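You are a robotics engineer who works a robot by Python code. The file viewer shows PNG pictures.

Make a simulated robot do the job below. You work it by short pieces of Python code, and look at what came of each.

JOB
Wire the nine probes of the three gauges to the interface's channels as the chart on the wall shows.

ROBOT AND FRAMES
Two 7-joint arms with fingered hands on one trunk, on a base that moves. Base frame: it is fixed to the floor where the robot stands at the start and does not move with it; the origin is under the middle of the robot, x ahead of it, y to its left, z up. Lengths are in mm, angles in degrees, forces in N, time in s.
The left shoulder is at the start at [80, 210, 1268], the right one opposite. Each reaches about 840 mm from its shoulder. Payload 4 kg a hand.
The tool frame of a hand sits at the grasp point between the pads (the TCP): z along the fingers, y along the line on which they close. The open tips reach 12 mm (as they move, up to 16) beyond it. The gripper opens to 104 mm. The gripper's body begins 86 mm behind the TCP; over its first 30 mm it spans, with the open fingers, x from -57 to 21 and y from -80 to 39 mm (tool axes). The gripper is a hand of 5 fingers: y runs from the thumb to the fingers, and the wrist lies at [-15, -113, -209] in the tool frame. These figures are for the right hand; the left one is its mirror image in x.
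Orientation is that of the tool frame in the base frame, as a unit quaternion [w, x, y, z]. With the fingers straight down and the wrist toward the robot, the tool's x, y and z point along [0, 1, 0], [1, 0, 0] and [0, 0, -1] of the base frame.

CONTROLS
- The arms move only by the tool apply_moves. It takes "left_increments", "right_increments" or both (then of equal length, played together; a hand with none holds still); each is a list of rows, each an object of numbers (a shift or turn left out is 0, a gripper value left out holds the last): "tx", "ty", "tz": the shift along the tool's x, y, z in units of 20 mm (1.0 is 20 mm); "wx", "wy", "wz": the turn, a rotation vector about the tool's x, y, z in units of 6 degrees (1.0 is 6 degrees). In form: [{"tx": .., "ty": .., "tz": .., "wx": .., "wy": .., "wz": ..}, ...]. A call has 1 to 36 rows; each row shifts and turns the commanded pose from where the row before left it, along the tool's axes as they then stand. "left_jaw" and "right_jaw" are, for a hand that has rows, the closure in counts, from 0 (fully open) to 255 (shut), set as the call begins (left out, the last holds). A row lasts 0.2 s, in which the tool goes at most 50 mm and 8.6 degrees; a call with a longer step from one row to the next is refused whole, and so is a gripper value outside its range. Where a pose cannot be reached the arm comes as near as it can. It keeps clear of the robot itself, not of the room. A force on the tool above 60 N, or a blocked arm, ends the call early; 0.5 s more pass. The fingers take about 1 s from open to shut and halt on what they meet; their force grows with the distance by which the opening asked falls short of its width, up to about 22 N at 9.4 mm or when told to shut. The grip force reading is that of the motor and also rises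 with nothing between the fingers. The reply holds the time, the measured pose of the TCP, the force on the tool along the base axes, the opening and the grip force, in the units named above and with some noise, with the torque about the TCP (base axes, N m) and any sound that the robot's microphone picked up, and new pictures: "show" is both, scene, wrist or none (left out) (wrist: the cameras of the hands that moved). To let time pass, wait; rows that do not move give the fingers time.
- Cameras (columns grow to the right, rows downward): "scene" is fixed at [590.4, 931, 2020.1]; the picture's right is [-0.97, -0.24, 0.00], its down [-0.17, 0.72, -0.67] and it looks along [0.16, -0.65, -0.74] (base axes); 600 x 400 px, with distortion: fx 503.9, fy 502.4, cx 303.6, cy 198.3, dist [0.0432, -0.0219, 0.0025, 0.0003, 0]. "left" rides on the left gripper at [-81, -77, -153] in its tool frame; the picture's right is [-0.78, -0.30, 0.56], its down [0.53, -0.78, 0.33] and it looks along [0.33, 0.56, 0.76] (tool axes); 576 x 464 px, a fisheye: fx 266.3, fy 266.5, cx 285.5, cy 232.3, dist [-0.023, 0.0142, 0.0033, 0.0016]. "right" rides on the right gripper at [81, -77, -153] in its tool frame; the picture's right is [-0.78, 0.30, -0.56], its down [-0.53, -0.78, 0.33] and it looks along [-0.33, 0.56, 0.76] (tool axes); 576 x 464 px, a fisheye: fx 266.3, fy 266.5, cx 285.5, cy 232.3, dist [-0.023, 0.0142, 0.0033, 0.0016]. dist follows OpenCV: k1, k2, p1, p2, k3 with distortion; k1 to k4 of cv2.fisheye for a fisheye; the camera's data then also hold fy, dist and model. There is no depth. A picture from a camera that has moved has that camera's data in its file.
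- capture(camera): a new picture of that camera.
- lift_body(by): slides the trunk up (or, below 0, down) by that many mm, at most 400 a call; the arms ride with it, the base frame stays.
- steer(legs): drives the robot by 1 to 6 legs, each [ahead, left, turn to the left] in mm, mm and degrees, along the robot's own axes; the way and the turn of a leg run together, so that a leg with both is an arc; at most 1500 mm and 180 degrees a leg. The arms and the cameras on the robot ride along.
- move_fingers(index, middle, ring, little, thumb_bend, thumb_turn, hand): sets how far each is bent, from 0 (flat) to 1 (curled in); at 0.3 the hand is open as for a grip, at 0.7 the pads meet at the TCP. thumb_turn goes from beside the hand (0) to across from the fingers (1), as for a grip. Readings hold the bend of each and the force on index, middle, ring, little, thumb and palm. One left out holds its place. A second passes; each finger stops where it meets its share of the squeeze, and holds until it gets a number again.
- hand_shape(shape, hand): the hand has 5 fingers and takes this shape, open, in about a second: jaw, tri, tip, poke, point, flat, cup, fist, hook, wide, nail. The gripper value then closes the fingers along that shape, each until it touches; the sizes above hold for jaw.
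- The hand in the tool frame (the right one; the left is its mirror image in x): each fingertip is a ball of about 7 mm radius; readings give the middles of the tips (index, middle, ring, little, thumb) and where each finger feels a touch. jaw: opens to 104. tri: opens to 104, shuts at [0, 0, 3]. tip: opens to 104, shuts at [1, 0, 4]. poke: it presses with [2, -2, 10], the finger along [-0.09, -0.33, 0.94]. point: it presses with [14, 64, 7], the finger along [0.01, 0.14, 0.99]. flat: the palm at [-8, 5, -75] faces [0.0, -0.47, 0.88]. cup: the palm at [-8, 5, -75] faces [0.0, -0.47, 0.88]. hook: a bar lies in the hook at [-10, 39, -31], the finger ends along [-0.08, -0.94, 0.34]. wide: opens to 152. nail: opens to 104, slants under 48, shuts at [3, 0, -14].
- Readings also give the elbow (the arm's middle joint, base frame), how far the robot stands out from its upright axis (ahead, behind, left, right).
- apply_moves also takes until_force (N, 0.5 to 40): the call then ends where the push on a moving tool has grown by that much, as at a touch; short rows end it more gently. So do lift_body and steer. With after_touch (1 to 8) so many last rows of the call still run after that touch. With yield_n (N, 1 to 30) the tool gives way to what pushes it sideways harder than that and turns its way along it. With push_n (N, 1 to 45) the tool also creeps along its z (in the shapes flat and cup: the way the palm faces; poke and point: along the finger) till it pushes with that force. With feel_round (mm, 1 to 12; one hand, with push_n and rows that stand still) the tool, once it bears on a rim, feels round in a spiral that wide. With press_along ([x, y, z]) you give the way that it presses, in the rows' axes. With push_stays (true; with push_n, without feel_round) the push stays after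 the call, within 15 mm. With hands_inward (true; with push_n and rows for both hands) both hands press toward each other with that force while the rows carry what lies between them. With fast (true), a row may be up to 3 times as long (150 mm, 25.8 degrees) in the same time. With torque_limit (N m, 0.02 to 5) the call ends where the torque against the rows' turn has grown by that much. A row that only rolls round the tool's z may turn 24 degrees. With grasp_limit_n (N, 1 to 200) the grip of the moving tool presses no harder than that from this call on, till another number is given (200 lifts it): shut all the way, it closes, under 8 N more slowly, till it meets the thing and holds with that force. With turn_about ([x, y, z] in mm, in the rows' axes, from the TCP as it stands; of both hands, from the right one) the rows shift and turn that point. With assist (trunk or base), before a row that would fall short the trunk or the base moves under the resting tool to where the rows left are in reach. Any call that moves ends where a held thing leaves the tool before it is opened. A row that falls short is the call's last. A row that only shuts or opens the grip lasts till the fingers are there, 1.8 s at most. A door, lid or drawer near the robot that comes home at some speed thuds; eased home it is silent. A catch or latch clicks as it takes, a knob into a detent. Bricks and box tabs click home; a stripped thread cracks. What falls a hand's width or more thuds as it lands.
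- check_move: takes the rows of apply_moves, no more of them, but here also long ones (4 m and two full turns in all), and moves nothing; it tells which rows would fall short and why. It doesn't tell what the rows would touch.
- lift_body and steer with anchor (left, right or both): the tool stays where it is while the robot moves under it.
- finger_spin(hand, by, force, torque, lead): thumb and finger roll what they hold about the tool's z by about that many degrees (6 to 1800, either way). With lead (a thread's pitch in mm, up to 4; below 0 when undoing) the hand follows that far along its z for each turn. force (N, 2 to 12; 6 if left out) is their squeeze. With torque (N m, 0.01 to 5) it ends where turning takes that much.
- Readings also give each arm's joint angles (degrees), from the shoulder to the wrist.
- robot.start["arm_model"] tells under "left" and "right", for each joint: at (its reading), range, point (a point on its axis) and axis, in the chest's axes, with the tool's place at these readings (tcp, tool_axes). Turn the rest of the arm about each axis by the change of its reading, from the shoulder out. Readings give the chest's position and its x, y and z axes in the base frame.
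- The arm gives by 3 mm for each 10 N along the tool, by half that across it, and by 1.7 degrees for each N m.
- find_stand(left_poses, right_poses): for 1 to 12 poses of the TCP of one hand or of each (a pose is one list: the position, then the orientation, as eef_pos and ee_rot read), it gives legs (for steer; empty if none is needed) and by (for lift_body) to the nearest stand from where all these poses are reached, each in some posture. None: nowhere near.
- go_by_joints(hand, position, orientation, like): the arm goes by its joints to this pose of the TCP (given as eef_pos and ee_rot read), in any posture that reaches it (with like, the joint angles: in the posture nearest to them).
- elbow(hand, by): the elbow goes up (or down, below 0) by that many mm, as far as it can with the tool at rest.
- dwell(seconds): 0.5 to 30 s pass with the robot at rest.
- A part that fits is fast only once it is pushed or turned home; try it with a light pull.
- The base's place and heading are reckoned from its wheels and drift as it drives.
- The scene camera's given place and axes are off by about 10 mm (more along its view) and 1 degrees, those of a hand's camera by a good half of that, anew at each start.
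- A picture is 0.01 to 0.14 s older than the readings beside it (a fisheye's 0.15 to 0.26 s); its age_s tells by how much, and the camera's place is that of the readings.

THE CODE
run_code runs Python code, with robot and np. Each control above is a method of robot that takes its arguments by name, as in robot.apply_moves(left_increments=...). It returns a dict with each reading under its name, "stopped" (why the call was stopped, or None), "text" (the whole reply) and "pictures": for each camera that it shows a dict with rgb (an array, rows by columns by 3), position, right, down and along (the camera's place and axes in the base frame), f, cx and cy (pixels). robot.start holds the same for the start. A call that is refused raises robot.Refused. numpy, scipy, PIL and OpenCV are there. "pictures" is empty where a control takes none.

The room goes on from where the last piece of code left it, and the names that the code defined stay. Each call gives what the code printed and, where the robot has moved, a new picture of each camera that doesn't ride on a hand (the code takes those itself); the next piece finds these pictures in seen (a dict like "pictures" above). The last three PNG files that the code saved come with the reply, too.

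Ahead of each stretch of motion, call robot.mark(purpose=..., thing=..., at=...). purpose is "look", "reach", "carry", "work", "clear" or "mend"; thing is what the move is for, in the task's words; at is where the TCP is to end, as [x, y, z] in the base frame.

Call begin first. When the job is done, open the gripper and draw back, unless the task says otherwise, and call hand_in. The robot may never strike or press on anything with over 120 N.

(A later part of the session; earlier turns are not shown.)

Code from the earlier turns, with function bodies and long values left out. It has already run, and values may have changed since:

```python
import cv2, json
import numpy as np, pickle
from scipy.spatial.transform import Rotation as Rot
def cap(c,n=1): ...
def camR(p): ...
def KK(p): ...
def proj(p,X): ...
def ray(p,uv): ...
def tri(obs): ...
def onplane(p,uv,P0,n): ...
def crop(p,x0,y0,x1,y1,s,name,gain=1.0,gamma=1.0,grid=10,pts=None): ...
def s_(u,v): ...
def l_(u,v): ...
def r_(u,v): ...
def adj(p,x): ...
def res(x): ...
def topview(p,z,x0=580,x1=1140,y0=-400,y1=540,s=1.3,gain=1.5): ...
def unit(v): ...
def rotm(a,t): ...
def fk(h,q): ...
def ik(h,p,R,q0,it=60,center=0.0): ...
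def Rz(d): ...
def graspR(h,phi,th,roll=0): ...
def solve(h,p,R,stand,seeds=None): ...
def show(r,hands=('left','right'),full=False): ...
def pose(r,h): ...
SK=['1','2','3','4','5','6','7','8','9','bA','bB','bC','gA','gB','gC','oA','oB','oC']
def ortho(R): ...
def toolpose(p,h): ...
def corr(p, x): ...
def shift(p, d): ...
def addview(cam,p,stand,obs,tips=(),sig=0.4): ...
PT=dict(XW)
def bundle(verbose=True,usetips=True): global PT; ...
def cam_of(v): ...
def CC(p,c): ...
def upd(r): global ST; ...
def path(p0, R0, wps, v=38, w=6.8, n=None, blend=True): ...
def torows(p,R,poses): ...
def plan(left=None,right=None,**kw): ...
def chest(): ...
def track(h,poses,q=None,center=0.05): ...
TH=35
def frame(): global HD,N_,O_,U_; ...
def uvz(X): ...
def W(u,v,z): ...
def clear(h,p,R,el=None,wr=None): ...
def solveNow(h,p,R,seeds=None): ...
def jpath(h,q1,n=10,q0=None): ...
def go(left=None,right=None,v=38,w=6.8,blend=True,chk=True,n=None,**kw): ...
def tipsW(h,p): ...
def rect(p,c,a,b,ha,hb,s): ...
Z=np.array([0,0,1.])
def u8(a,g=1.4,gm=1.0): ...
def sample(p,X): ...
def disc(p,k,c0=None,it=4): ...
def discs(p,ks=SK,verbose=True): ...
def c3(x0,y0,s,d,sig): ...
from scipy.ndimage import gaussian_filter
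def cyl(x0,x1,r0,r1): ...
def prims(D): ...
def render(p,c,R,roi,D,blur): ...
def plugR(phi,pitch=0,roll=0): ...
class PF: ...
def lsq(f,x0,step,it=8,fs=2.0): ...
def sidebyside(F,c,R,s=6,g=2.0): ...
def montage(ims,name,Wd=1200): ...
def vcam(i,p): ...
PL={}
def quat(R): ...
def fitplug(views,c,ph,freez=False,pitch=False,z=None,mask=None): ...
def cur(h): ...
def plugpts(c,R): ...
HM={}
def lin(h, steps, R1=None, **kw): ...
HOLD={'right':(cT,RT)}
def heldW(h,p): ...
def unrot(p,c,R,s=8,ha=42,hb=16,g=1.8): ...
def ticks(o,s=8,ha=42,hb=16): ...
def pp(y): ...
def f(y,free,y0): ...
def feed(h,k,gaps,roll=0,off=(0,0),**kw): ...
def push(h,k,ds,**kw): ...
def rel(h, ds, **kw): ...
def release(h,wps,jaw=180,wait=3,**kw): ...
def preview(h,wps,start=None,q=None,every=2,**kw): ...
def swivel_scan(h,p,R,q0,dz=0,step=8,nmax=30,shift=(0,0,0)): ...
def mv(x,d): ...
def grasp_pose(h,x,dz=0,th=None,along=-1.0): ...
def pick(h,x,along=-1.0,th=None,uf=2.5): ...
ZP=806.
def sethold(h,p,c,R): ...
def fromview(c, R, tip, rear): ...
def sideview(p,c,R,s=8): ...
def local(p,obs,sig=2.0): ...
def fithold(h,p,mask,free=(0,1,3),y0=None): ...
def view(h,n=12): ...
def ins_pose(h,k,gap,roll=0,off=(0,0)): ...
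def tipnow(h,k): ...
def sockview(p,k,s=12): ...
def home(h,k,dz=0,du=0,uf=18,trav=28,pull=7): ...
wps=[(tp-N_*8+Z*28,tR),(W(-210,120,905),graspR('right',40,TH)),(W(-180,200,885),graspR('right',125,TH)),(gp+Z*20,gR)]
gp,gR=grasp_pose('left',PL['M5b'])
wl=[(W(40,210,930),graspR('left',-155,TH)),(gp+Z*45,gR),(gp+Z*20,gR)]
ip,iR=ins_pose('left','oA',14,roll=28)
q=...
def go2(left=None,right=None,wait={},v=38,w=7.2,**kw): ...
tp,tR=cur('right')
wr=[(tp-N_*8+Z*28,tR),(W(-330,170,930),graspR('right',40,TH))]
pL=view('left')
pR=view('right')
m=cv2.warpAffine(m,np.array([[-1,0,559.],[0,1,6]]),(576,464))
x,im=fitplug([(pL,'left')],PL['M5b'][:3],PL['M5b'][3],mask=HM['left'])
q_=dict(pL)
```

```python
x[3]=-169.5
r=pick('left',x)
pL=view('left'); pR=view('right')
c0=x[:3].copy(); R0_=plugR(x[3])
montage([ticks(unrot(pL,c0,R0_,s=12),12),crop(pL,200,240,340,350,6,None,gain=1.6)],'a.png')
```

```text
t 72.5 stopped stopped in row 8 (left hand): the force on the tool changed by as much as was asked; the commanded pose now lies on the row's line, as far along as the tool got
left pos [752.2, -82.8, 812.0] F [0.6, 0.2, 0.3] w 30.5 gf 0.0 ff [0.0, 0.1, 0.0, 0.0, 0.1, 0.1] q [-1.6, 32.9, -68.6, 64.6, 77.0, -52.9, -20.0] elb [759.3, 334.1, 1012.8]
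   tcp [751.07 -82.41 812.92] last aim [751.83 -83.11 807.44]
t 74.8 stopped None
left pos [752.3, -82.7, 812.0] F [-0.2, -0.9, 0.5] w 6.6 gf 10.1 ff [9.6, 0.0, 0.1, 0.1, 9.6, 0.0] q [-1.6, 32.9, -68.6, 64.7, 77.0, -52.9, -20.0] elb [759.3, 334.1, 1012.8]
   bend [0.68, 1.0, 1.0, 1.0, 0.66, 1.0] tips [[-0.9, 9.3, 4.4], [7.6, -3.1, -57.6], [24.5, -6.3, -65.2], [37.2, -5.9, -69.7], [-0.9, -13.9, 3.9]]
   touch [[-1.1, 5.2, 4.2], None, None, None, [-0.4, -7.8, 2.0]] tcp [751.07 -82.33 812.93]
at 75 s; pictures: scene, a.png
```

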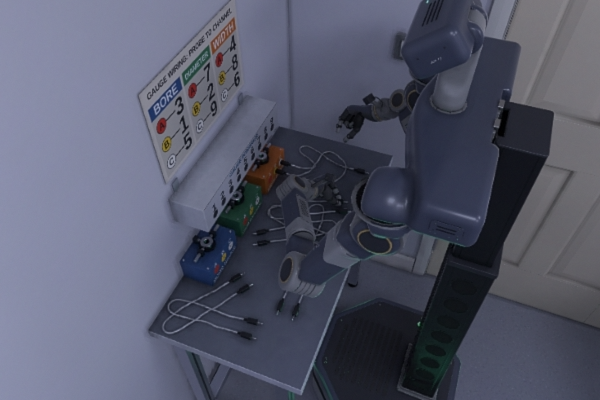

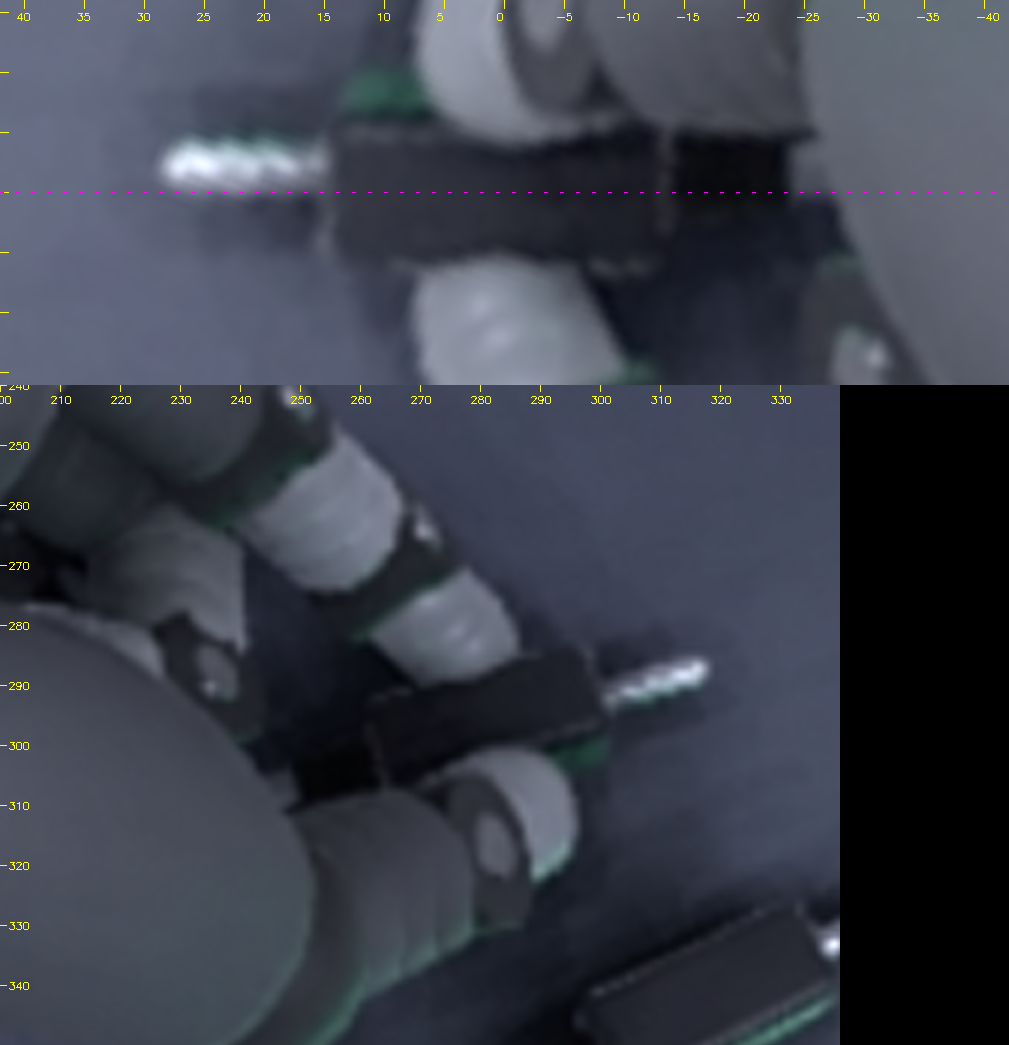

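```python
c,R=fromview(c0,R0_,(28,-2.5),(-23.5,-1.6)); sethold('left',pL['src'],c,R)
m=np.zeros((464,576),np.uint8); cv2.fillPoly(m,[np.array([(299,314),(297,304),(290,299),(280,299),(270,304),(263,308),(250,310),(246,303),(244,292),(240,275),(258,281),(266,290),(280,289),(289,284),(286,274),(272,250),(245,210),(200,185),(0,185),(0,464),(130,464),(165,350),(240,364),(294,335)])],1); HM['leftC']=m>0
SH=np.array([-1.5,0.3,0.8])
tp,tR=cur('left'); ip,iR=ins_pose('left','oA',14,roll=28)
wps=[(tp+Z*25,tR),(W(-140,195,872),graspR('left',-120,TH)),(W(-135,120,875),graspR('left',-50,TH,18)),(ip-N_*15+Z*8,iR),(ip,iR)]
robot.mark(purpose='carry',thing='plug to width gauge probe A',at=ins_pose('left','oA',-13.7,28)[0].tolist())
r=go2(left=wps)
def inspect(h,k,others,side=True,y0=None,roll=0):
    global SH,pH,pO
    pH=view(h); o='left' if h=='right' else 'right'; pO=view(o,8)
    ob=discs(pH,others); SH=local(pH,ob)
    c,R=fithold(h,pH,HM[h+'C'],y0=y0); sethold(h,pH['src'],c,R); print('tip',tipnow(h,k))
    ims=[ticks(unrot(pH,c,R,s=12),12)]
    if side: Rs=plugR(HD); ims.append(sideview(pO,c,Rs,12))
    montage(ims,'a.png'); crop(pH,0,0,576,464,2,'b.png',gain=1.5,gamma=0.8,grid=20,pts=proj(pH,[PT[j]+SH for j in PT if j in SK or j[0]=='s']))
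inspect('left','oA',['oA','gC','gB','gA'])
crop(pO,20,180,200,330,6,'c.png',gain=1.6,gamma=0.8)
```

```text
hold [ 1.18 -1.6   7.65] [-0.82 -0.01  0.58]
t 80.5 stopped None
left pos [929.4, -79.1, 845.8] F [-0.2, 0.0, 0.1] w 7.1 gf 10.0 ff [9.3, 0.1, 0.0, 0.0, 9.3, 0.1] q [-52.8, 38.6, -10.7, 52.3, -24.1, -90.0, 171.5] elb [690.9, 194.7, 1023.6]
    [] rows 26
   err left [-0.1  -0.05  1.28] [ 0.46 -0.09  0.15]
oA [-1.38 -0.   -4.21] R 13.2 res 0.17 n 48 True
gC [ 1.93 -0.   -3.81] R 13.1 res 0.16 n 48 True
gB [ 3.24 -0.   -4.02] R 13.0 res 0.21 n 48 True
gA [ 3.79  0.   -3.45] R 12.6 res 0.20 n 48 True
local shift n,u,z [-1.79 -0.52  2.1 ] res [ 0.06 -0.16  0.03  0.22  0.06  0.08 -0.21 -0.15]
hold change [-0.41 -0.32  0.    0.61  0.    0.  ]
hold [ 1.52 -1.91  7.41] [-0.82 -0.    0.58]
tip [ 0.66 14.23 -0.02]
at 81 s; pictures: scene, a.png, b.png, c.png
```

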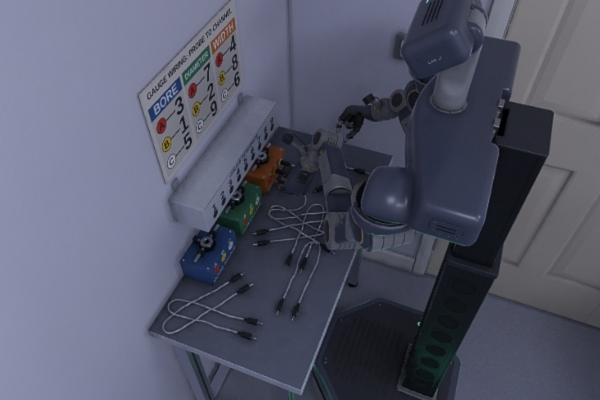

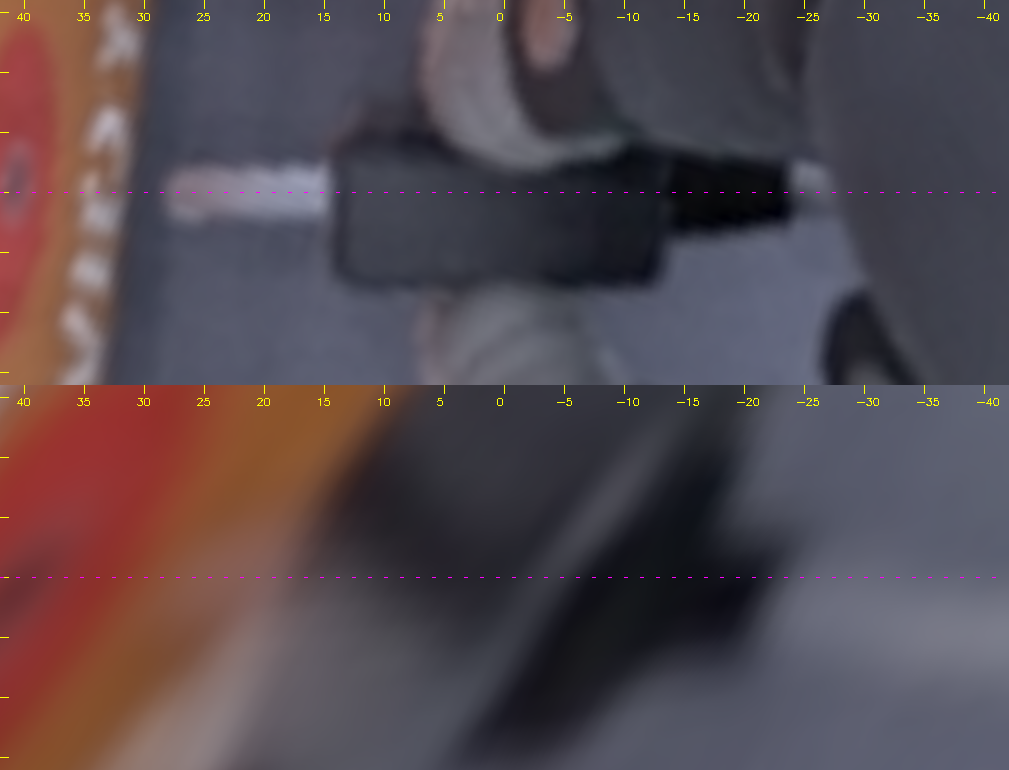

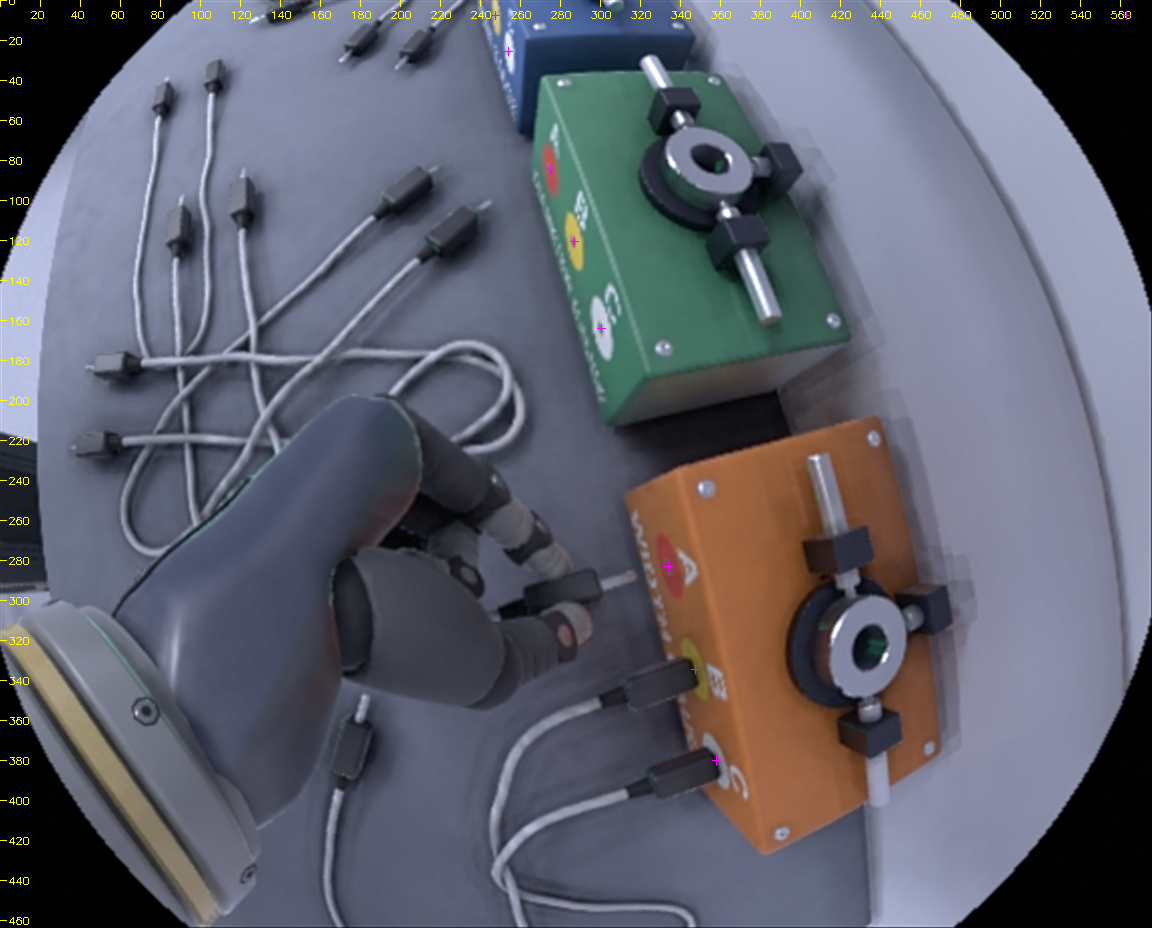

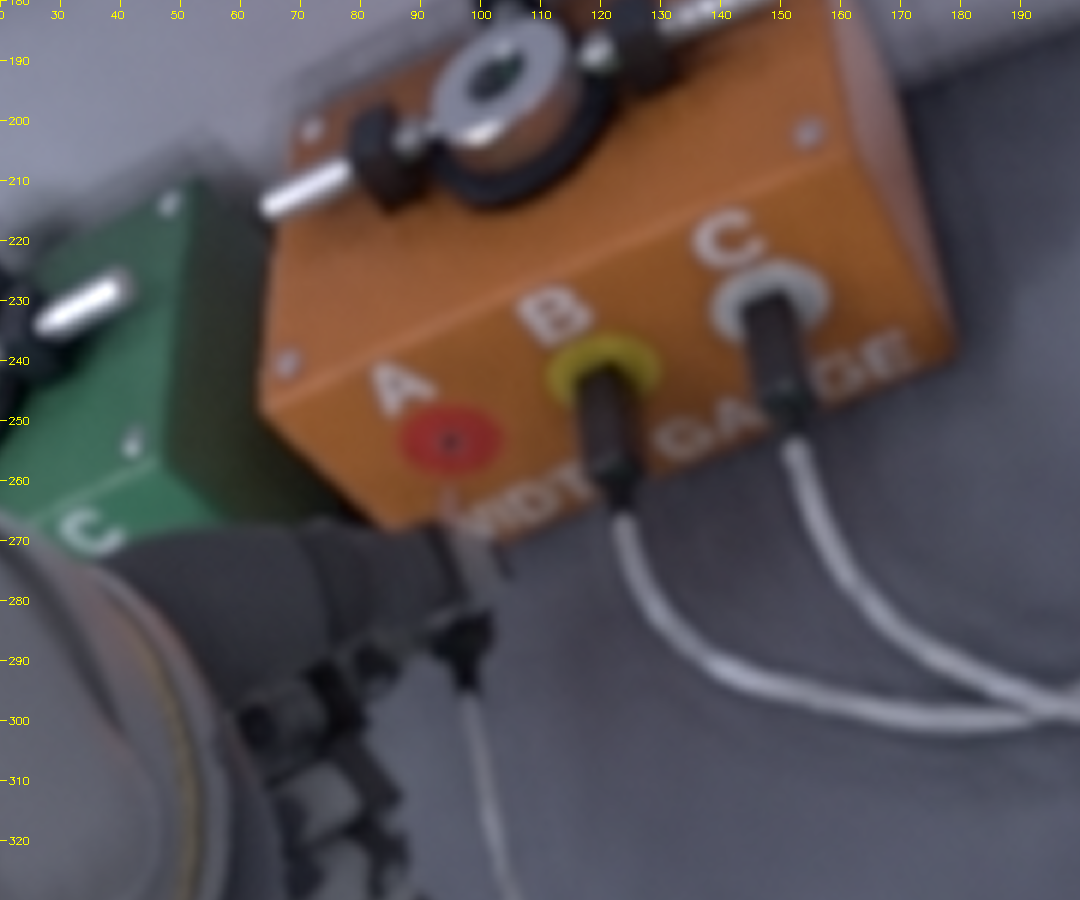

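```python
t_=-2.1*N_+1.4*Z
for k in PT: PT[k]=PT[k]+t_
SH=SH-t_; frame()
robot.mark(purpose='work',thing='push the plug into width gauge probe A',at=ins_pose('left','oA',-13.7,28)[0].tolist())
r=feed('left','oA',[10,6,3.5,1.5,0,-1.5,-3,-4.5],roll=28,until_force=3)
p=view('left',8); montage([sockview(p,'oA')],'a.png')
```

```text
t 83.0 stopped stopped in row 8 (left hand): the force on the tool changed by as much as was asked; the commanded pose now lies on the row's line, as far along as the tool got
left pos [946.1, -79.9, 847.5] F [-2.3, -0.4, -0.4] w 7.1 gf 15.1 ff [14.5, 0.0, 0.0, 0.1, 14.3, 0.0] q [-51.3, 39.7, -10.6, 50.4, -24.3, -87.3, 170.3] elb [694.8, 190.4, 1025.1]
   tcp [947.03 -79.84 847.91] last aim [948.41 -80.5  847.8 ]
   tip (u,gap,z) [ 0.54 -3.09  0.31] F n,u,z [-2.23 -0.68 -0.4 ] []
at 83 s; pictures: scene, a.png
```

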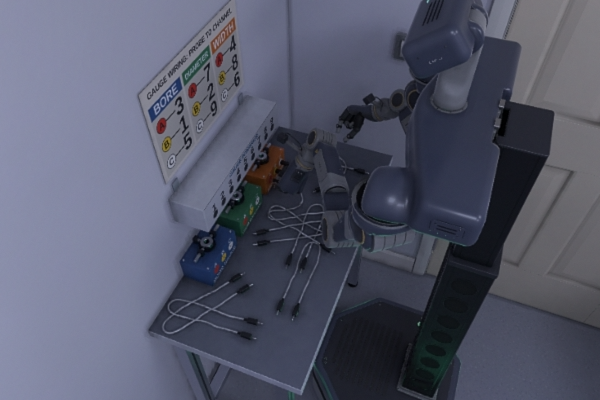

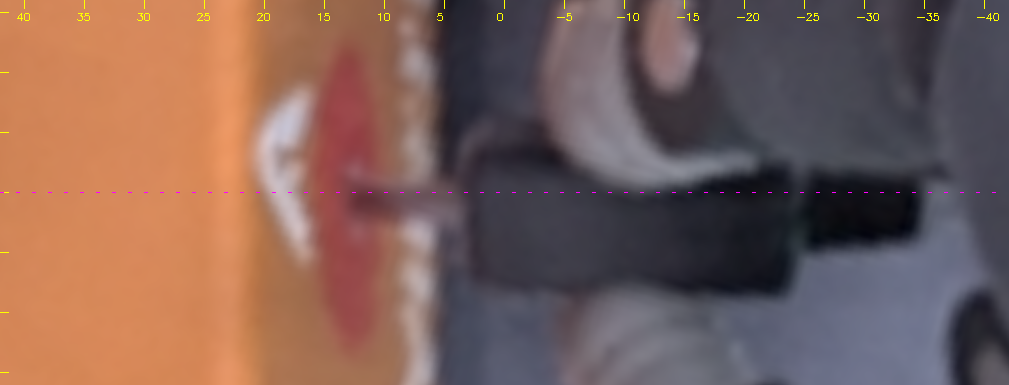

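```python
def home(h,k,dz=0,du=0,uf=18,trav=28,pull=7):
    n=int(trav/2); B=np.array([N_,U_,Z]); side=-B@cur(h)[1][:,1]; side[0]=0
    ds=[np.array([2,(du/2 if i<2 else 0),(dz/2 if i<2 else 0)+0.04])+0.1*side for i in range(n)]+[np.array([-pull/2,0,0])-0.4*side]*2+[(0,0,0),(0,0,0)]
    r=rel(h,ds,until_force=uf,after_touch=4); print('   tip',tipnow(h,k),r.get(h+'_mean force')); return r
r=home('left','oA',du=-0.5)
p=view('left',8); montage([sockview(p,'oA')],'a.png'); crop(p,0,0,576,464,2,'b.png',gain=1.5,gamma=0.8,grid=20)
```

```text
t 87.1 stopped None
left pos [961.6, -81.9, 847.8] F [-1.5, -0.3, 1.3] w 6.2 gf 22.3 ff [21.4, 0.0, 0.0, 0.1, 21.1, 0.1] q [-50.4, 41.9, -10.1, 46.8, -24.2, -85.6, 169.7] elb [702.8, 186.1, 1031.6]
   F n,u,z [-1.45 -0.48  1.3 ] tcp [-133.95   11.82  847.29] ['heard: snap']
   tip [ -0.07 -18.1   -0.42] [-1.67, 1.04, 1.01]
at 87 s; pictures: scene, a.png, b.png
```

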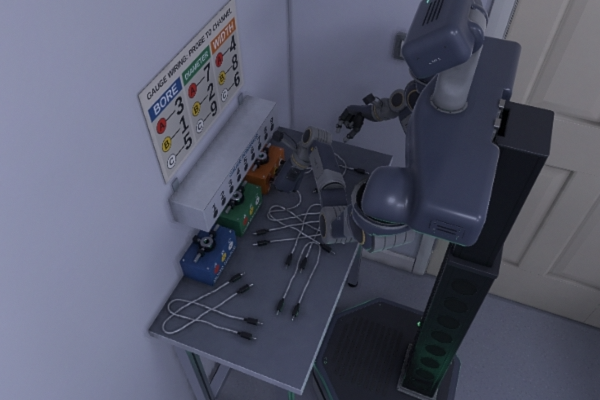

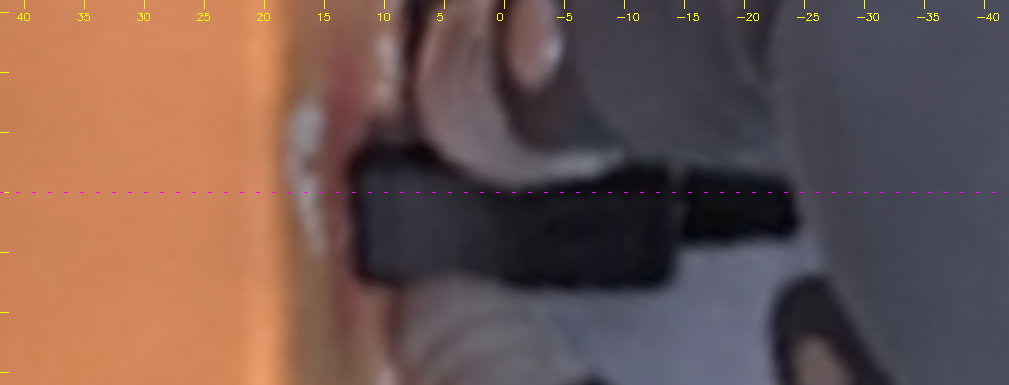

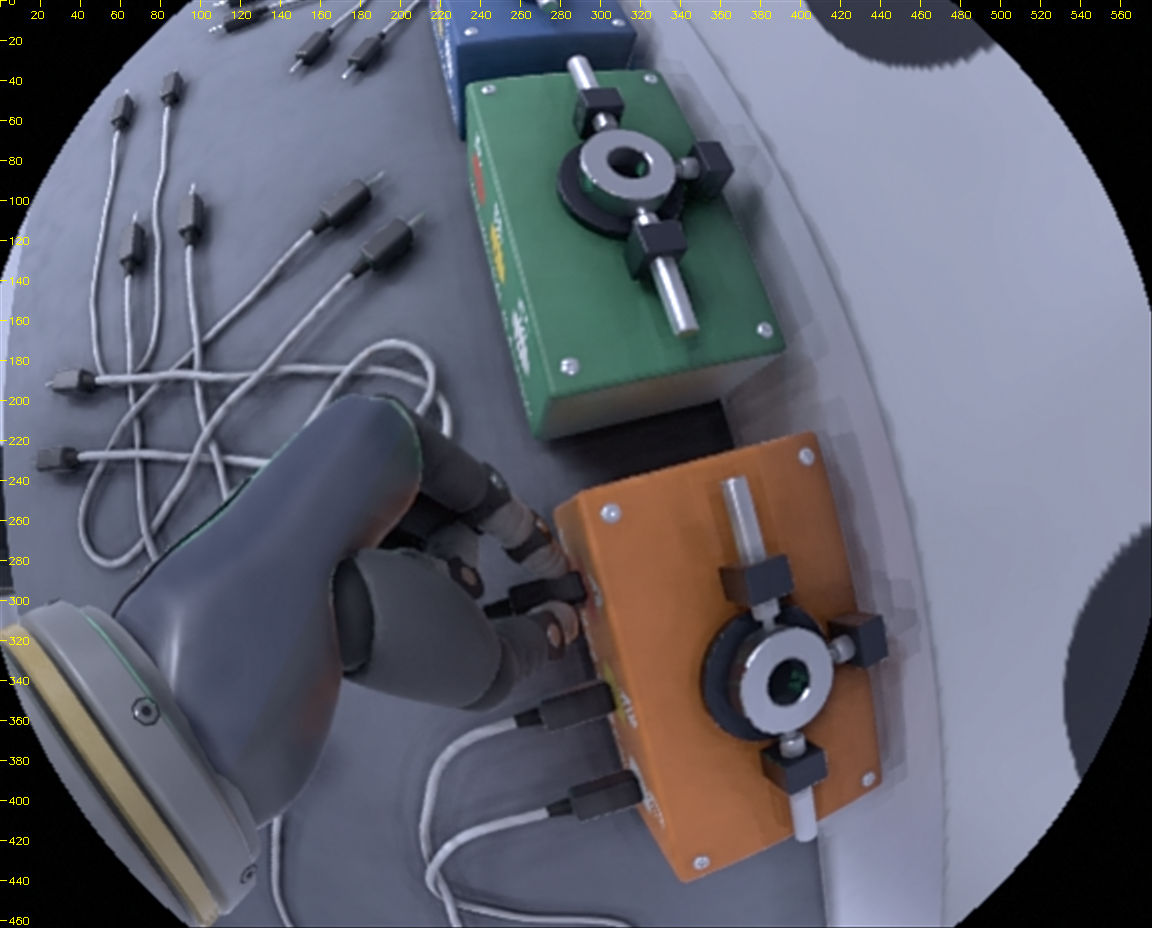

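```python
r=rel('left',[(-4,0,0),(-3.5,0,0),(0,0,0)])
PL['M3a']=np.array([948.4,93.2,806,25.8,0]); gp,gR=grasp_pose('right',PL['M3a'])
tp,tR=cur('left')
wl=[(tp-N_*10+Z*28,tR),(W(-40,150,930),graspR('left',-50,TH,10)),(W(200,200,970),graspR('left',-100,TH)),(W(390,170,980),graspR('left',-130,TH))]
preview('left',wl,every=3)
robot.mark(purpose='clear',thing='plug in width gauge probe A',at=wl[-1][0].tolist())
r=go2(left=wl,right=[(W(-300,170,930),graspR('right',40,TH)),(W(-60,130,900),graspR('right',30,TH))],wait={'left':3,'right':13},left_jaw=180,v=42)
pL=view('left'); pR=view('right')
crop(pR,0,64,576,464,2,'b.png',gain=1.6,gamma=0.8,grid=20); crop(pL,200,60,500,360,4,'c.png',gain=1.4,gamma=0.8,grid=20)
```

```text
t 88.1 stopped None
left pos [959.3, -81.9, 847.5] F [9.8, -0.9, -0.4] w 6.7 gf 21.7 ff [21.2, 0.0, 0.1, 0.0, 20.7, 0.0] q [-50.8, 41.2, -10.2, 47.9, -24.6, -86.1, 170.2] elb [695.0, 187.2, 1028.1]
   F n,u,z [ 9.84  0.3  -0.4 ] tcp [-133.52   14.54  847.37] []
[-134.   20.  866.] [-53.  41.  -6.  52. -27. -89. 168.] 0.0 [ 692.  182. 1029.] (22, 'iface', 15)
[-117.   71.  904.] [-58.  30.  -3.  75. -34. -96. 148.] 0.0 [654. 218. 999.] (78, 'gauges', 0)
[-70. 132. 922.] [-60.  14.  -5.  98. -37. -97. 128.] 0.0 [622. 290. 974.] (120, 'table', 4)
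[ -5. 161. 939.] [-51.  -5.  -8. 119. -34. -86. 105.] 0.0 [578. 378. 973.] (137, 'iface', 2)
[ 90. 182. 957.] [-40. -31.   9. 137.  -4. -60.  66.] 0.0 [ 481.  460. 1023.] (144, 'iface', 2)
[195. 199. 970.] [-45. -49.  53. 133.  64. -55.  12.] 0.0 [ 445.  512. 1081.] (149, 'iface', 2)
[302. 193. 977.] [-61. -47.  87. 110.  94. -82. -17.] 0.0 [ 502.  535. 1067.] (161, 'iface', 2)
[390. 170. 980.] [-81. -56. 101.  84. 105. -93. -36.] 0.0 [ 573.  584. 1101.] (184, 'table', 5)
every row is in reach
t 95.5 stopped None
left pos [867.1, 457.0, 979.0] F [-0.4, -0.4, 0.0] w 29.6 gf 0.1 ff [0.1, 0.1, 0.0, 0.0, 0.0, 0.1] q [-80.7, -55.8, 101.2, 85.5, 103.9, -94.2, -35.1] elb [573.9, 583.4, 1098.7]
right pos [854.7, 3.0, 899.4] F [0.7, 0.0, 0.8] w 32.5 gf 0.1 ff [0.1, 0.0, 0.1, 0.0, 0.0, 0.0] q [25.0, -34.6, -45.7, 118.6, -52.7, -50.9, 88.3] elb [381.9, 9.8, 1029.8]
    [] rows 24
   err left [-3.06 -0.51 -0.07] [-0.01  0.39 -0.31]
   err right [ 1.12 -1.57  1.7 ] [-0.36 -0.13 -0.05]
at 96 s; pictures: scene, b.png, c.png
```

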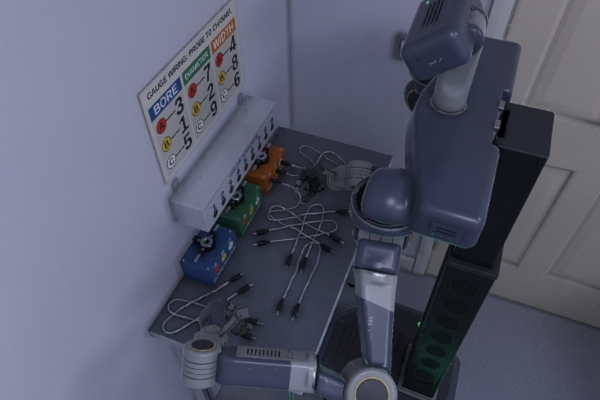

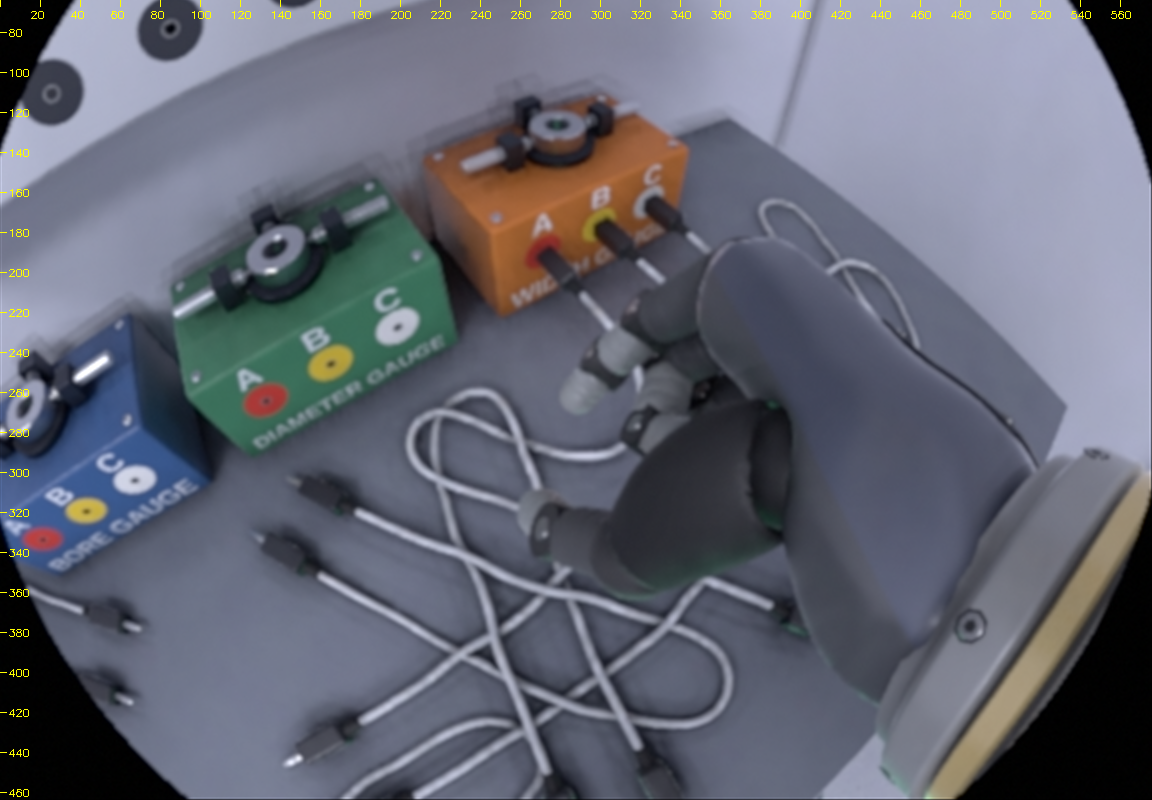

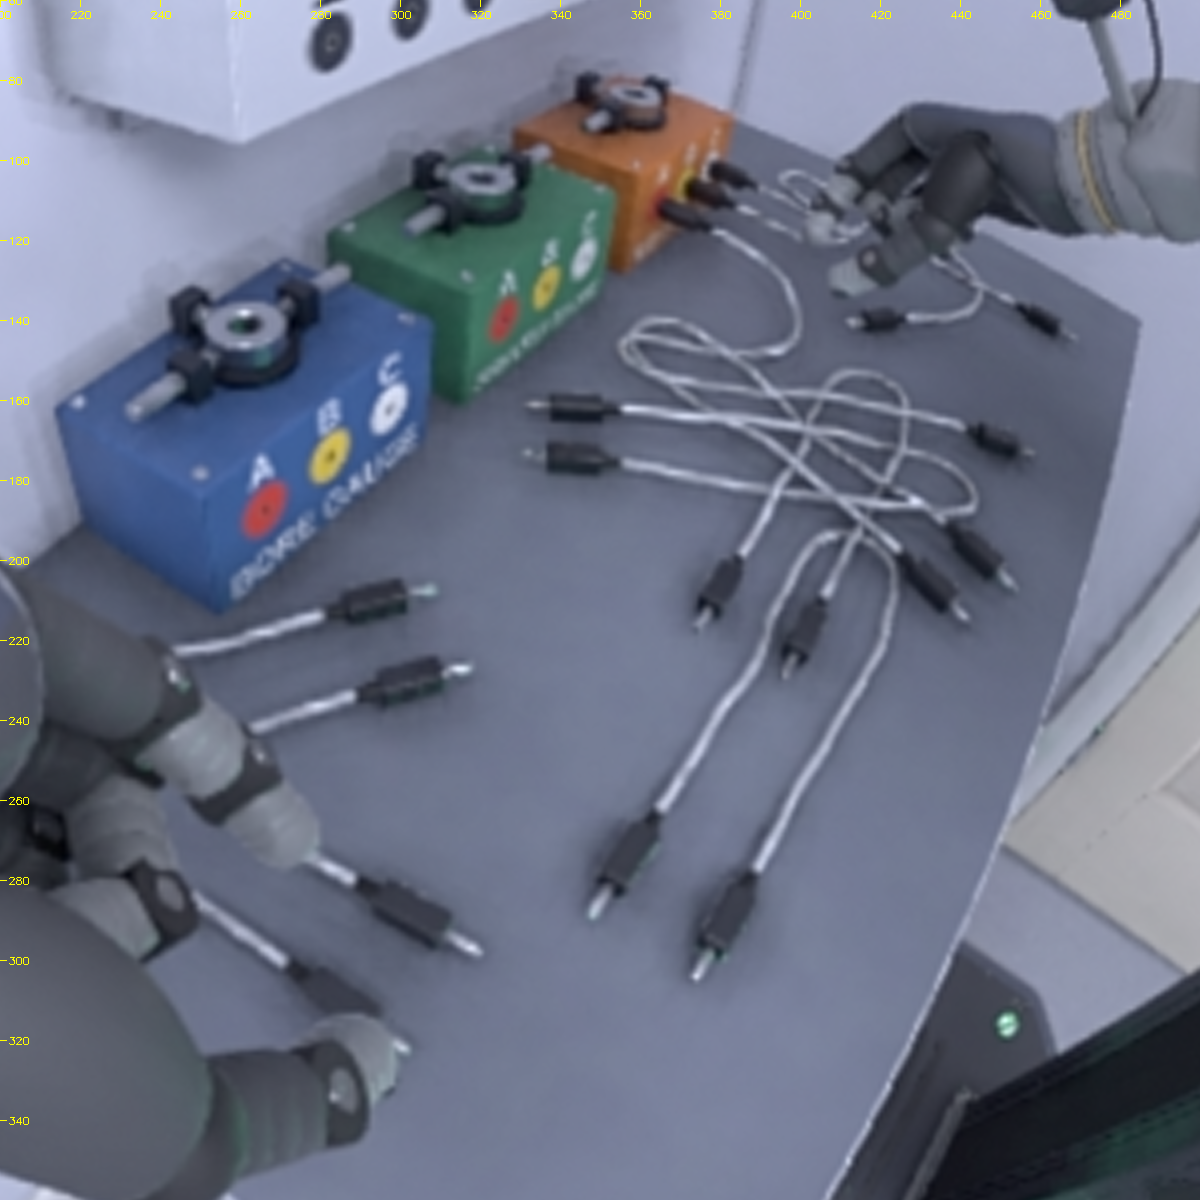

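```python
FREE=['1','2','3','4','5','6','7','8','9','bA','bB','bC','gA','gB','gC']
def locview(h,n=10,ks=None,p=None):
    # view whose camera place is corrected by the sockets it sees, so that it is in the PT frame
    p=view(h,n) if p is None else p; ob=discs(p,FREE if ks is None else ks,verbose=False); q=dict(p); q['t']=np.zeros(3)
    if len(ob)>=2: print(h,list(ob),end=' '); t=local(p,ob); q['position']=p['position']-t; q['t']=t
    return q
qR=locview('right',p=pR); qL=locview('left',p=pL)
ims=[]
for k,ph in dict(M3a=25.8,M3b=25,M2a=86,M4b=160).items():
    x,im=fitplug([(qR,'right'),(qL,'left')],PL[k][:3],ph,freez=True,pitch=True); print(k,x,uvz(x[:3])); ims+=[im]; PL[k]=x
montage(ims,'a.png')
```

```text
right ['4', '5', '6', '7', '8', '9', 'bA', 'bB', 'bC', 'gA', 'gB', 'gC'] local shift n,u,z [ 1.03 -1.19 -0.46] res [ 0.18 -0.03  0.16  0.02  0.03  0.02  0.03  0.04  0.14  0.   -0.06  0.01 -0.23  0.11 -0.2   0.02 -0.09 -0.06 -0.17  0.08 -0.19  0.04 -0.05 -0.  ]
left ['1', '2', '3', '4', '5', '6', '7', '8', '9', 'bA', 'bB', 'bC', 'gA', 'gB', 'gC'] local shift n,u,z [-0.45 -2.86 -0.35] res [-0.05  0.13 -0.02  0.03 -0.04  0.03 -0.06 -0.03 -0.05 -0.09 -0.11 -0.1  -0.07 -0.11 -0.09 -0.11 -0.14 -0.1   0.13  0.16  0.12  0.09  0.26  0.04
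  0.08 -0.03  0.02  0.02  0.12 -0.07]
M3a [947.73  92.66 805.59  23.56  -7.83] [[ 38.18  47.12 805.59]]
M3b [933.17 129.19 804.97  21.95  -3.46] [[ 72.67  66.02 804.97]]
M2a [842.07 170.96 803.36  81.48  -6.83] [[103.04 161.52 803.36]]
M4b [725.68  64.73 805.54 161.9  -11.34] [[-16.58 264.12 805.54]]
at 96 s; pictures: a.png
```

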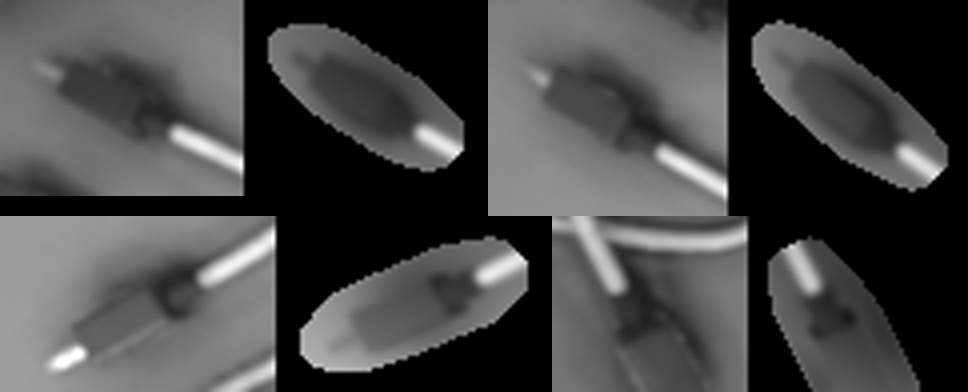

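```python
x=PL['M3a'].copy(); x[3]=24.5; x[:3]+=qR['t']; gp,gR=grasp_pose('right',x)
preview('right',[(gp+Z*45-N_*10,gR),(gp+Z*20,gR)]); print(clear('right',gp,gR))
robot.mark(purpose='reach',thing='first plug of the lead for diameter probe C',at=gp.tolist())
r=go2(right=[(gp+Z*45-N_*10,gR),(gp+Z*20,gR)],v=30)
qR=locview('right',ks=['bA','bB','bC','gA','gB','gC']); pR=view('right')
x,im=fitplug([(pR,'right')],x[:3],x[3],mask=HM['right']); print(x)
xl=x[:3]-qR['t']
montage([im,ticks(unrot(pR,x[:3],plugR(x[3]),s=12),12),sideview(qL,xl,plugR(x[3]),12)],'a.png')
```

```text
[-43. 119. 901.] [ 29. -31. -54. 115. -56. -56.  92.] 0.0 [ 402.    6. 1017.] (105, 'table', 5)
[ 17.  83. 882.] [ 51. -23. -84.  99. -62. -65. 105.] 0.0 [464.  12. 994.] (78, 'gauges', 0)
[ 35.  54. 846.] [ 66. -28. -91.  87. -69. -57. 110.] 0.0 [ 486.   50. 1003.] (47, 'gauges', 0)
[ 35.  49. 831.] [ 68. -28. -90.  84. -70. -54. 111.] 0.0 [ 489.   55. 1005.] (35, 'table', 5)
every row is in reach
(15, 'table', 5)
t 97.3 stopped None
right pos [945.3, 90.7, 832.1] F [0.9, 0.7, 0.1] w 32.5 gf 0.1 ff [0.0, 0.1, 0.0, 0.1, 0.1, 0.0] q [67.4, -23.5, -95.1, 84.1, -66.2, -58.7, 113.4] elb [497.4, 32.1, 992.1]
    [] rows 7
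   err right [-0.99  2.79 -0.52] [0.17 0.25 0.03]
right ['bA', 'bB', 'bC', 'gA', 'gB', 'gC'] local shift n,u,z [ 1.51  0.25 -4.45] res [ 0.06  0.01 -0.12 -0.08  0.02 -0.07 -0.13  0.21  0.03 -0.01  0.23 -0.02]
[948.12  91.23 806.    29.01   0.  ]
at 97 s; pictures: scene, a.png
```

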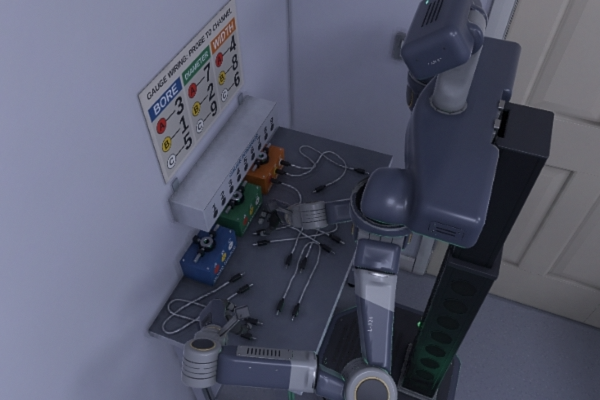

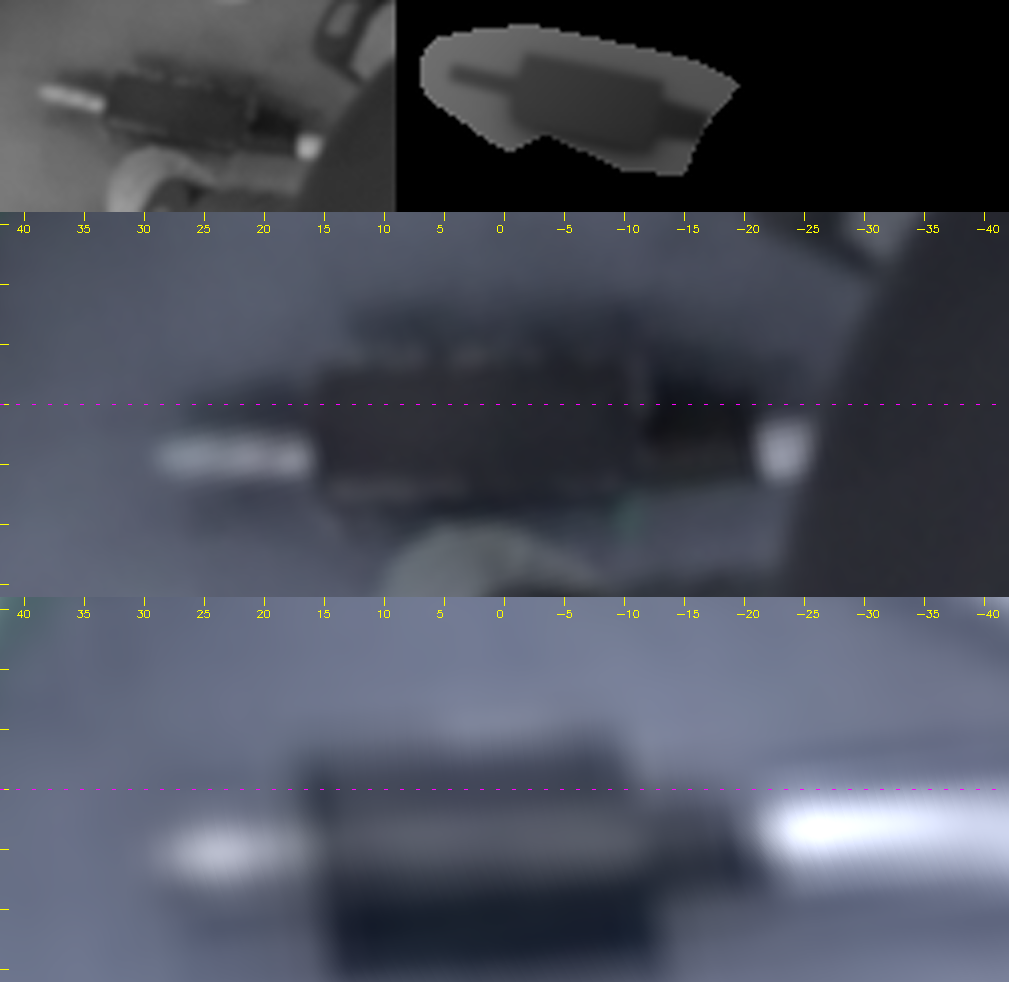

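```python
def coarse(p,c,phi,mask=None,rng=9,dphi=12,pitch=0):
    best=None; s=2
    xx,yy=np.meshgrid(np.arange(34*s,-30*s-1,-1)/s,np.arange(-10*s,10*s+1)/s)
    for ph in np.arange(phi-dphi,phi+dphi+0.1,2.):
        R=plugR(ph); cam=R.T@(p['position']-c); ox,oy=-cam[:2]/cam[2]*5
        T=np.zeros_like(xx,np.float32); T[(abs(xx-ox*0.5)<13.3+abs(ox)*0.5)&(abs(yy)<5.5+abs(oy))]=-0.55; T[(xx<-13.3)&(xx>-23.5)&(abs(yy)<3.4)]=-0.8
        T[(xx>14.5)&(xx<27)&(abs(yy)<1.9)]=0.9; T[(xx<-24)&(abs(yy)<2)]=1.2; T=cv2.GaussianBlur(T,(0,0),1.6)
        I=rect(p,c+2*R[:,0],-R[:,0],R[:,1],32+rng,10+rng,s).mean(2); M=np.ones_like(I)
        if mask is not None: M=1-np.clip(rect(dict(p,rgb=mask.astype(np.float32)),c+2*R[:,0],-R[:,0],R[:,1],32+rng,10+rng,s),0,1)
        bg=np.median(I[M>0.9]); I=(np.clip(np.log(np.maximum(I,1)/bg),-0.9,0.7)*M).astype(np.float32)
        S=cv2.matchTemplate(I,T-T.mean(),cv2.TM_CCORR); j,i=np.unravel_index(S.argmax(),S.shape)
        if best is None or S.max()>best[0]: best=(S.max(),c+R@np.array([-(i/s-rng),j/s-rng,0]),ph)
    return best[1],best[2]
def findplug(q,h,c,phi,mask=None,z=None,**kw):
    c=np.array(c[:3],float); c[2]=ZP if z is None else z; c,ph=coarse(q,c,phi,mask,**kw)
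    x=np.r_[c,ph,0.]; F=PF(q,h,c,plugR(ph),mask=mask,margin=3)
    y=lsq(lambda y:F.res(np.r_[y[:2],c[2]],plugR(y[2])),x[[0,1,3]],[.4,.4,1],it=8); x[[0,1,3]]=y
    print('plug',x[:4],uvz(x[:3])[0],'coarse',c,ph); return x,ticks(unrot(q,x[:3],plugR(x[3]),s=10),10)
x,im=findplug(qR,'right',PL['M3a'],26,HM['right'])
montage([im,sideview(qL,x[:3],plugR(x[3]),10)],'a.png')
```

```text
plug [948.55  93.49 806.    34.09] [ 39.1  46.4 806. ] coarse [947.86  93.35 806.  ] 34.0
at 97 s; pictures: a.png
```

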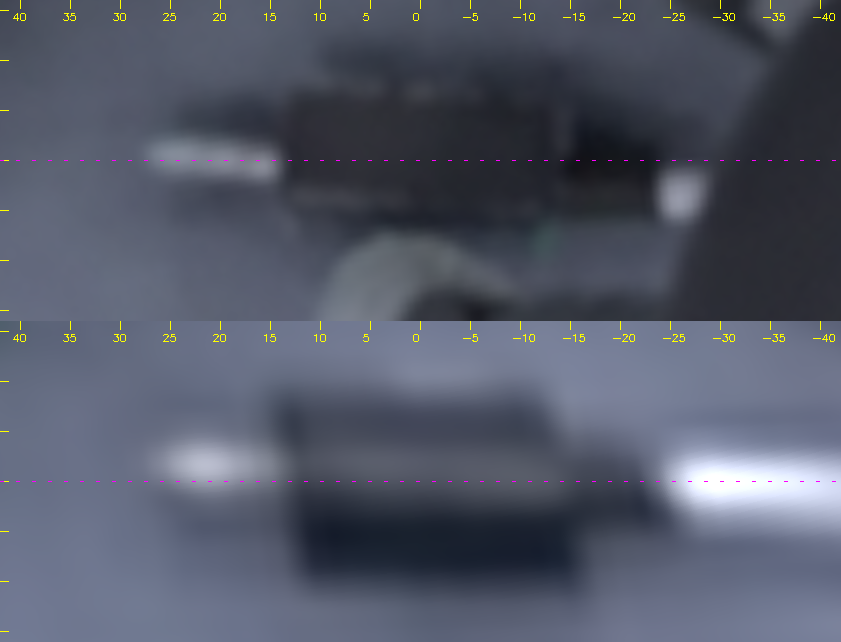

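```python
def keyfit(q,c,R,it=2,verbose=False):
    # line through the bright pin and the start of the bright cable, in the plane of (c,R)
    s=4; xs=40-np.arange(80*s+1)/s; ys=np.arange(-7*s,7*s+1)/s
    for _ in range(it):
        I=rect(q,c,-R[:,0],R[:,1],40,7,s).mean(2)
        def ridge(a,b):
            pr=I[:,(xs>=a)&(xs<=b)].mean(1); k=np.exp(-0.5*(np.arange(-20,21)/s/1.6)**2); k2=np.exp(-0.5*(np.arange(-20,21)/s/3.2)**2)
            f=np.convolve(np.pad(pr,20,'edge'),k/k.sum()-k2/k2.sum(),'valid'); f[abs(ys)>5.5]=-1e9; j=f.argmax(); return ys[j],f[j]
        yp,sp=ridge(16,23)
        def edge(y,a,b,sg):
            pr=gaussian_filter(I[abs(ys-y)<=1.1].mean(0),2); g=sg*np.gradient(pr); g[(xs<a)|(xs>b)]=-1e9; return xs[g.argmax()],g.max()
        best=max([(edge(y,-28,-19,1)[1],y) for y in np.arange(-4.5,4.6,0.5)]); xr=edge(best[1],-28,-19,1)[0]; yr,sr=ridge(xr-2.2,xr-0.3)
        xf=edge(yp,10,18,-1)[0]; ang=np.degrees(np.arctan2(yp-yr,19.5-xr)); along=((xf-14.1)+(xr+23.6))/2
        if verbose: print('  pin y %.1f (%.0f) rear y %.1f (%.0f) front %.1f rear %.1f'%(yp,sp,yr,sr,xf,xr))
        c=c+R@np.array([along,yr+(yp-yr)*(along-xr)/(19.5-xr),0]); R=R@Rz(ang)
    print('  span front-rear %.1f'%(xf-xr)); return c,R
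def findplug(q,h,c,phi,mask=None,z=None,**kw):
    c=np.array(c[:3],float); c[2]=ZP if z is None else z; c,ph=coarse(q,c,phi,mask,**kw); c,R=keyfit(q,c,plugR(ph))
    x=np.r_[c,np.degrees(np.arctan2(R[1,0],R[0,0])),0]; print('plug',x[:4],uvz(x[:3])[0]); return x,ticks(unrot(q,c,R,s=10),10)
x,im=findplug(qR,'right',PL['M3a'],26,HM['right'])
def pick(h,x,t=np.zeros(3),along=-1.0,th=None,uf=2.5,dyaw=0):
    y=np.array(x,float); y[3]+=dyaw; gp,gR=grasp_pose(h,y,along=along,th=th); gp=gp+t; p,R=cur(h); d0=p[2]-gp[2]
    ds=[d for d in (29,24,19,14,9,5,2.5,1.2,0,-1,-2,-3,-4,-5) if d<d0-2.5]
    r=lin(h,[gp+Z*d for d in ds],gR,until_force=uf)
    z=cur(h)[0][2]; print('   touch height over aim',z-gp[2])
    if z-gp[2]>3.5: print('stopped high'); return None
    r=upd(robot.apply_moves(**{h+'_increments':[{}]*7,h+'_jaw':255})); show(r,[h]); print('   touch',r.get(h+'_touch'),'tcp',cur(h)[0]); ZTOUCH[h]=z; return r
ZTOUCH={}
def afterpick(h,x,t):
    p=view(h); c=x[:3]+t; c[2]=ZTOUCH[h]-6.2; c,R=keyfit(p,c,plugR(x[3]),it=3); sethold(h,p['src'],c,R); return ticks(unrot(p,c,R,s=10),10)
r=pick('right',x,qR['t'],dyaw=-1)
if r: im2=afterpick('right',x,qR['t']); montage([im,im2],'a.png')
```

```text
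span front-rear 38.2
plug [947.55  94.71 806.    29.35] [ 40.19  47.55 806.  ]
t 98.9 stopped stopped in row 6 (right hand): the force on the tool changed by as much as was asked; the commanded pose now lies on the row's line, as far along as the tool got
right pos [943.8, 91.1, 813.5] F [0.8, -0.1, 1.2] w 32.5 gf 0.2 ff [0.0, 0.0, 0.0, 0.0, 0.7, 0.1] q [64.8, -20.3, -93.0, 82.5, -63.4, -54.8, 113.3] elb [493.9, 16.2, 985.4]
   tcp [945.31  92.59 811.86] last aim [946.21  92.66 801.99]
   touch height over aim 4.863991414178258
stopped high
at 99 s; pictures: scene
```

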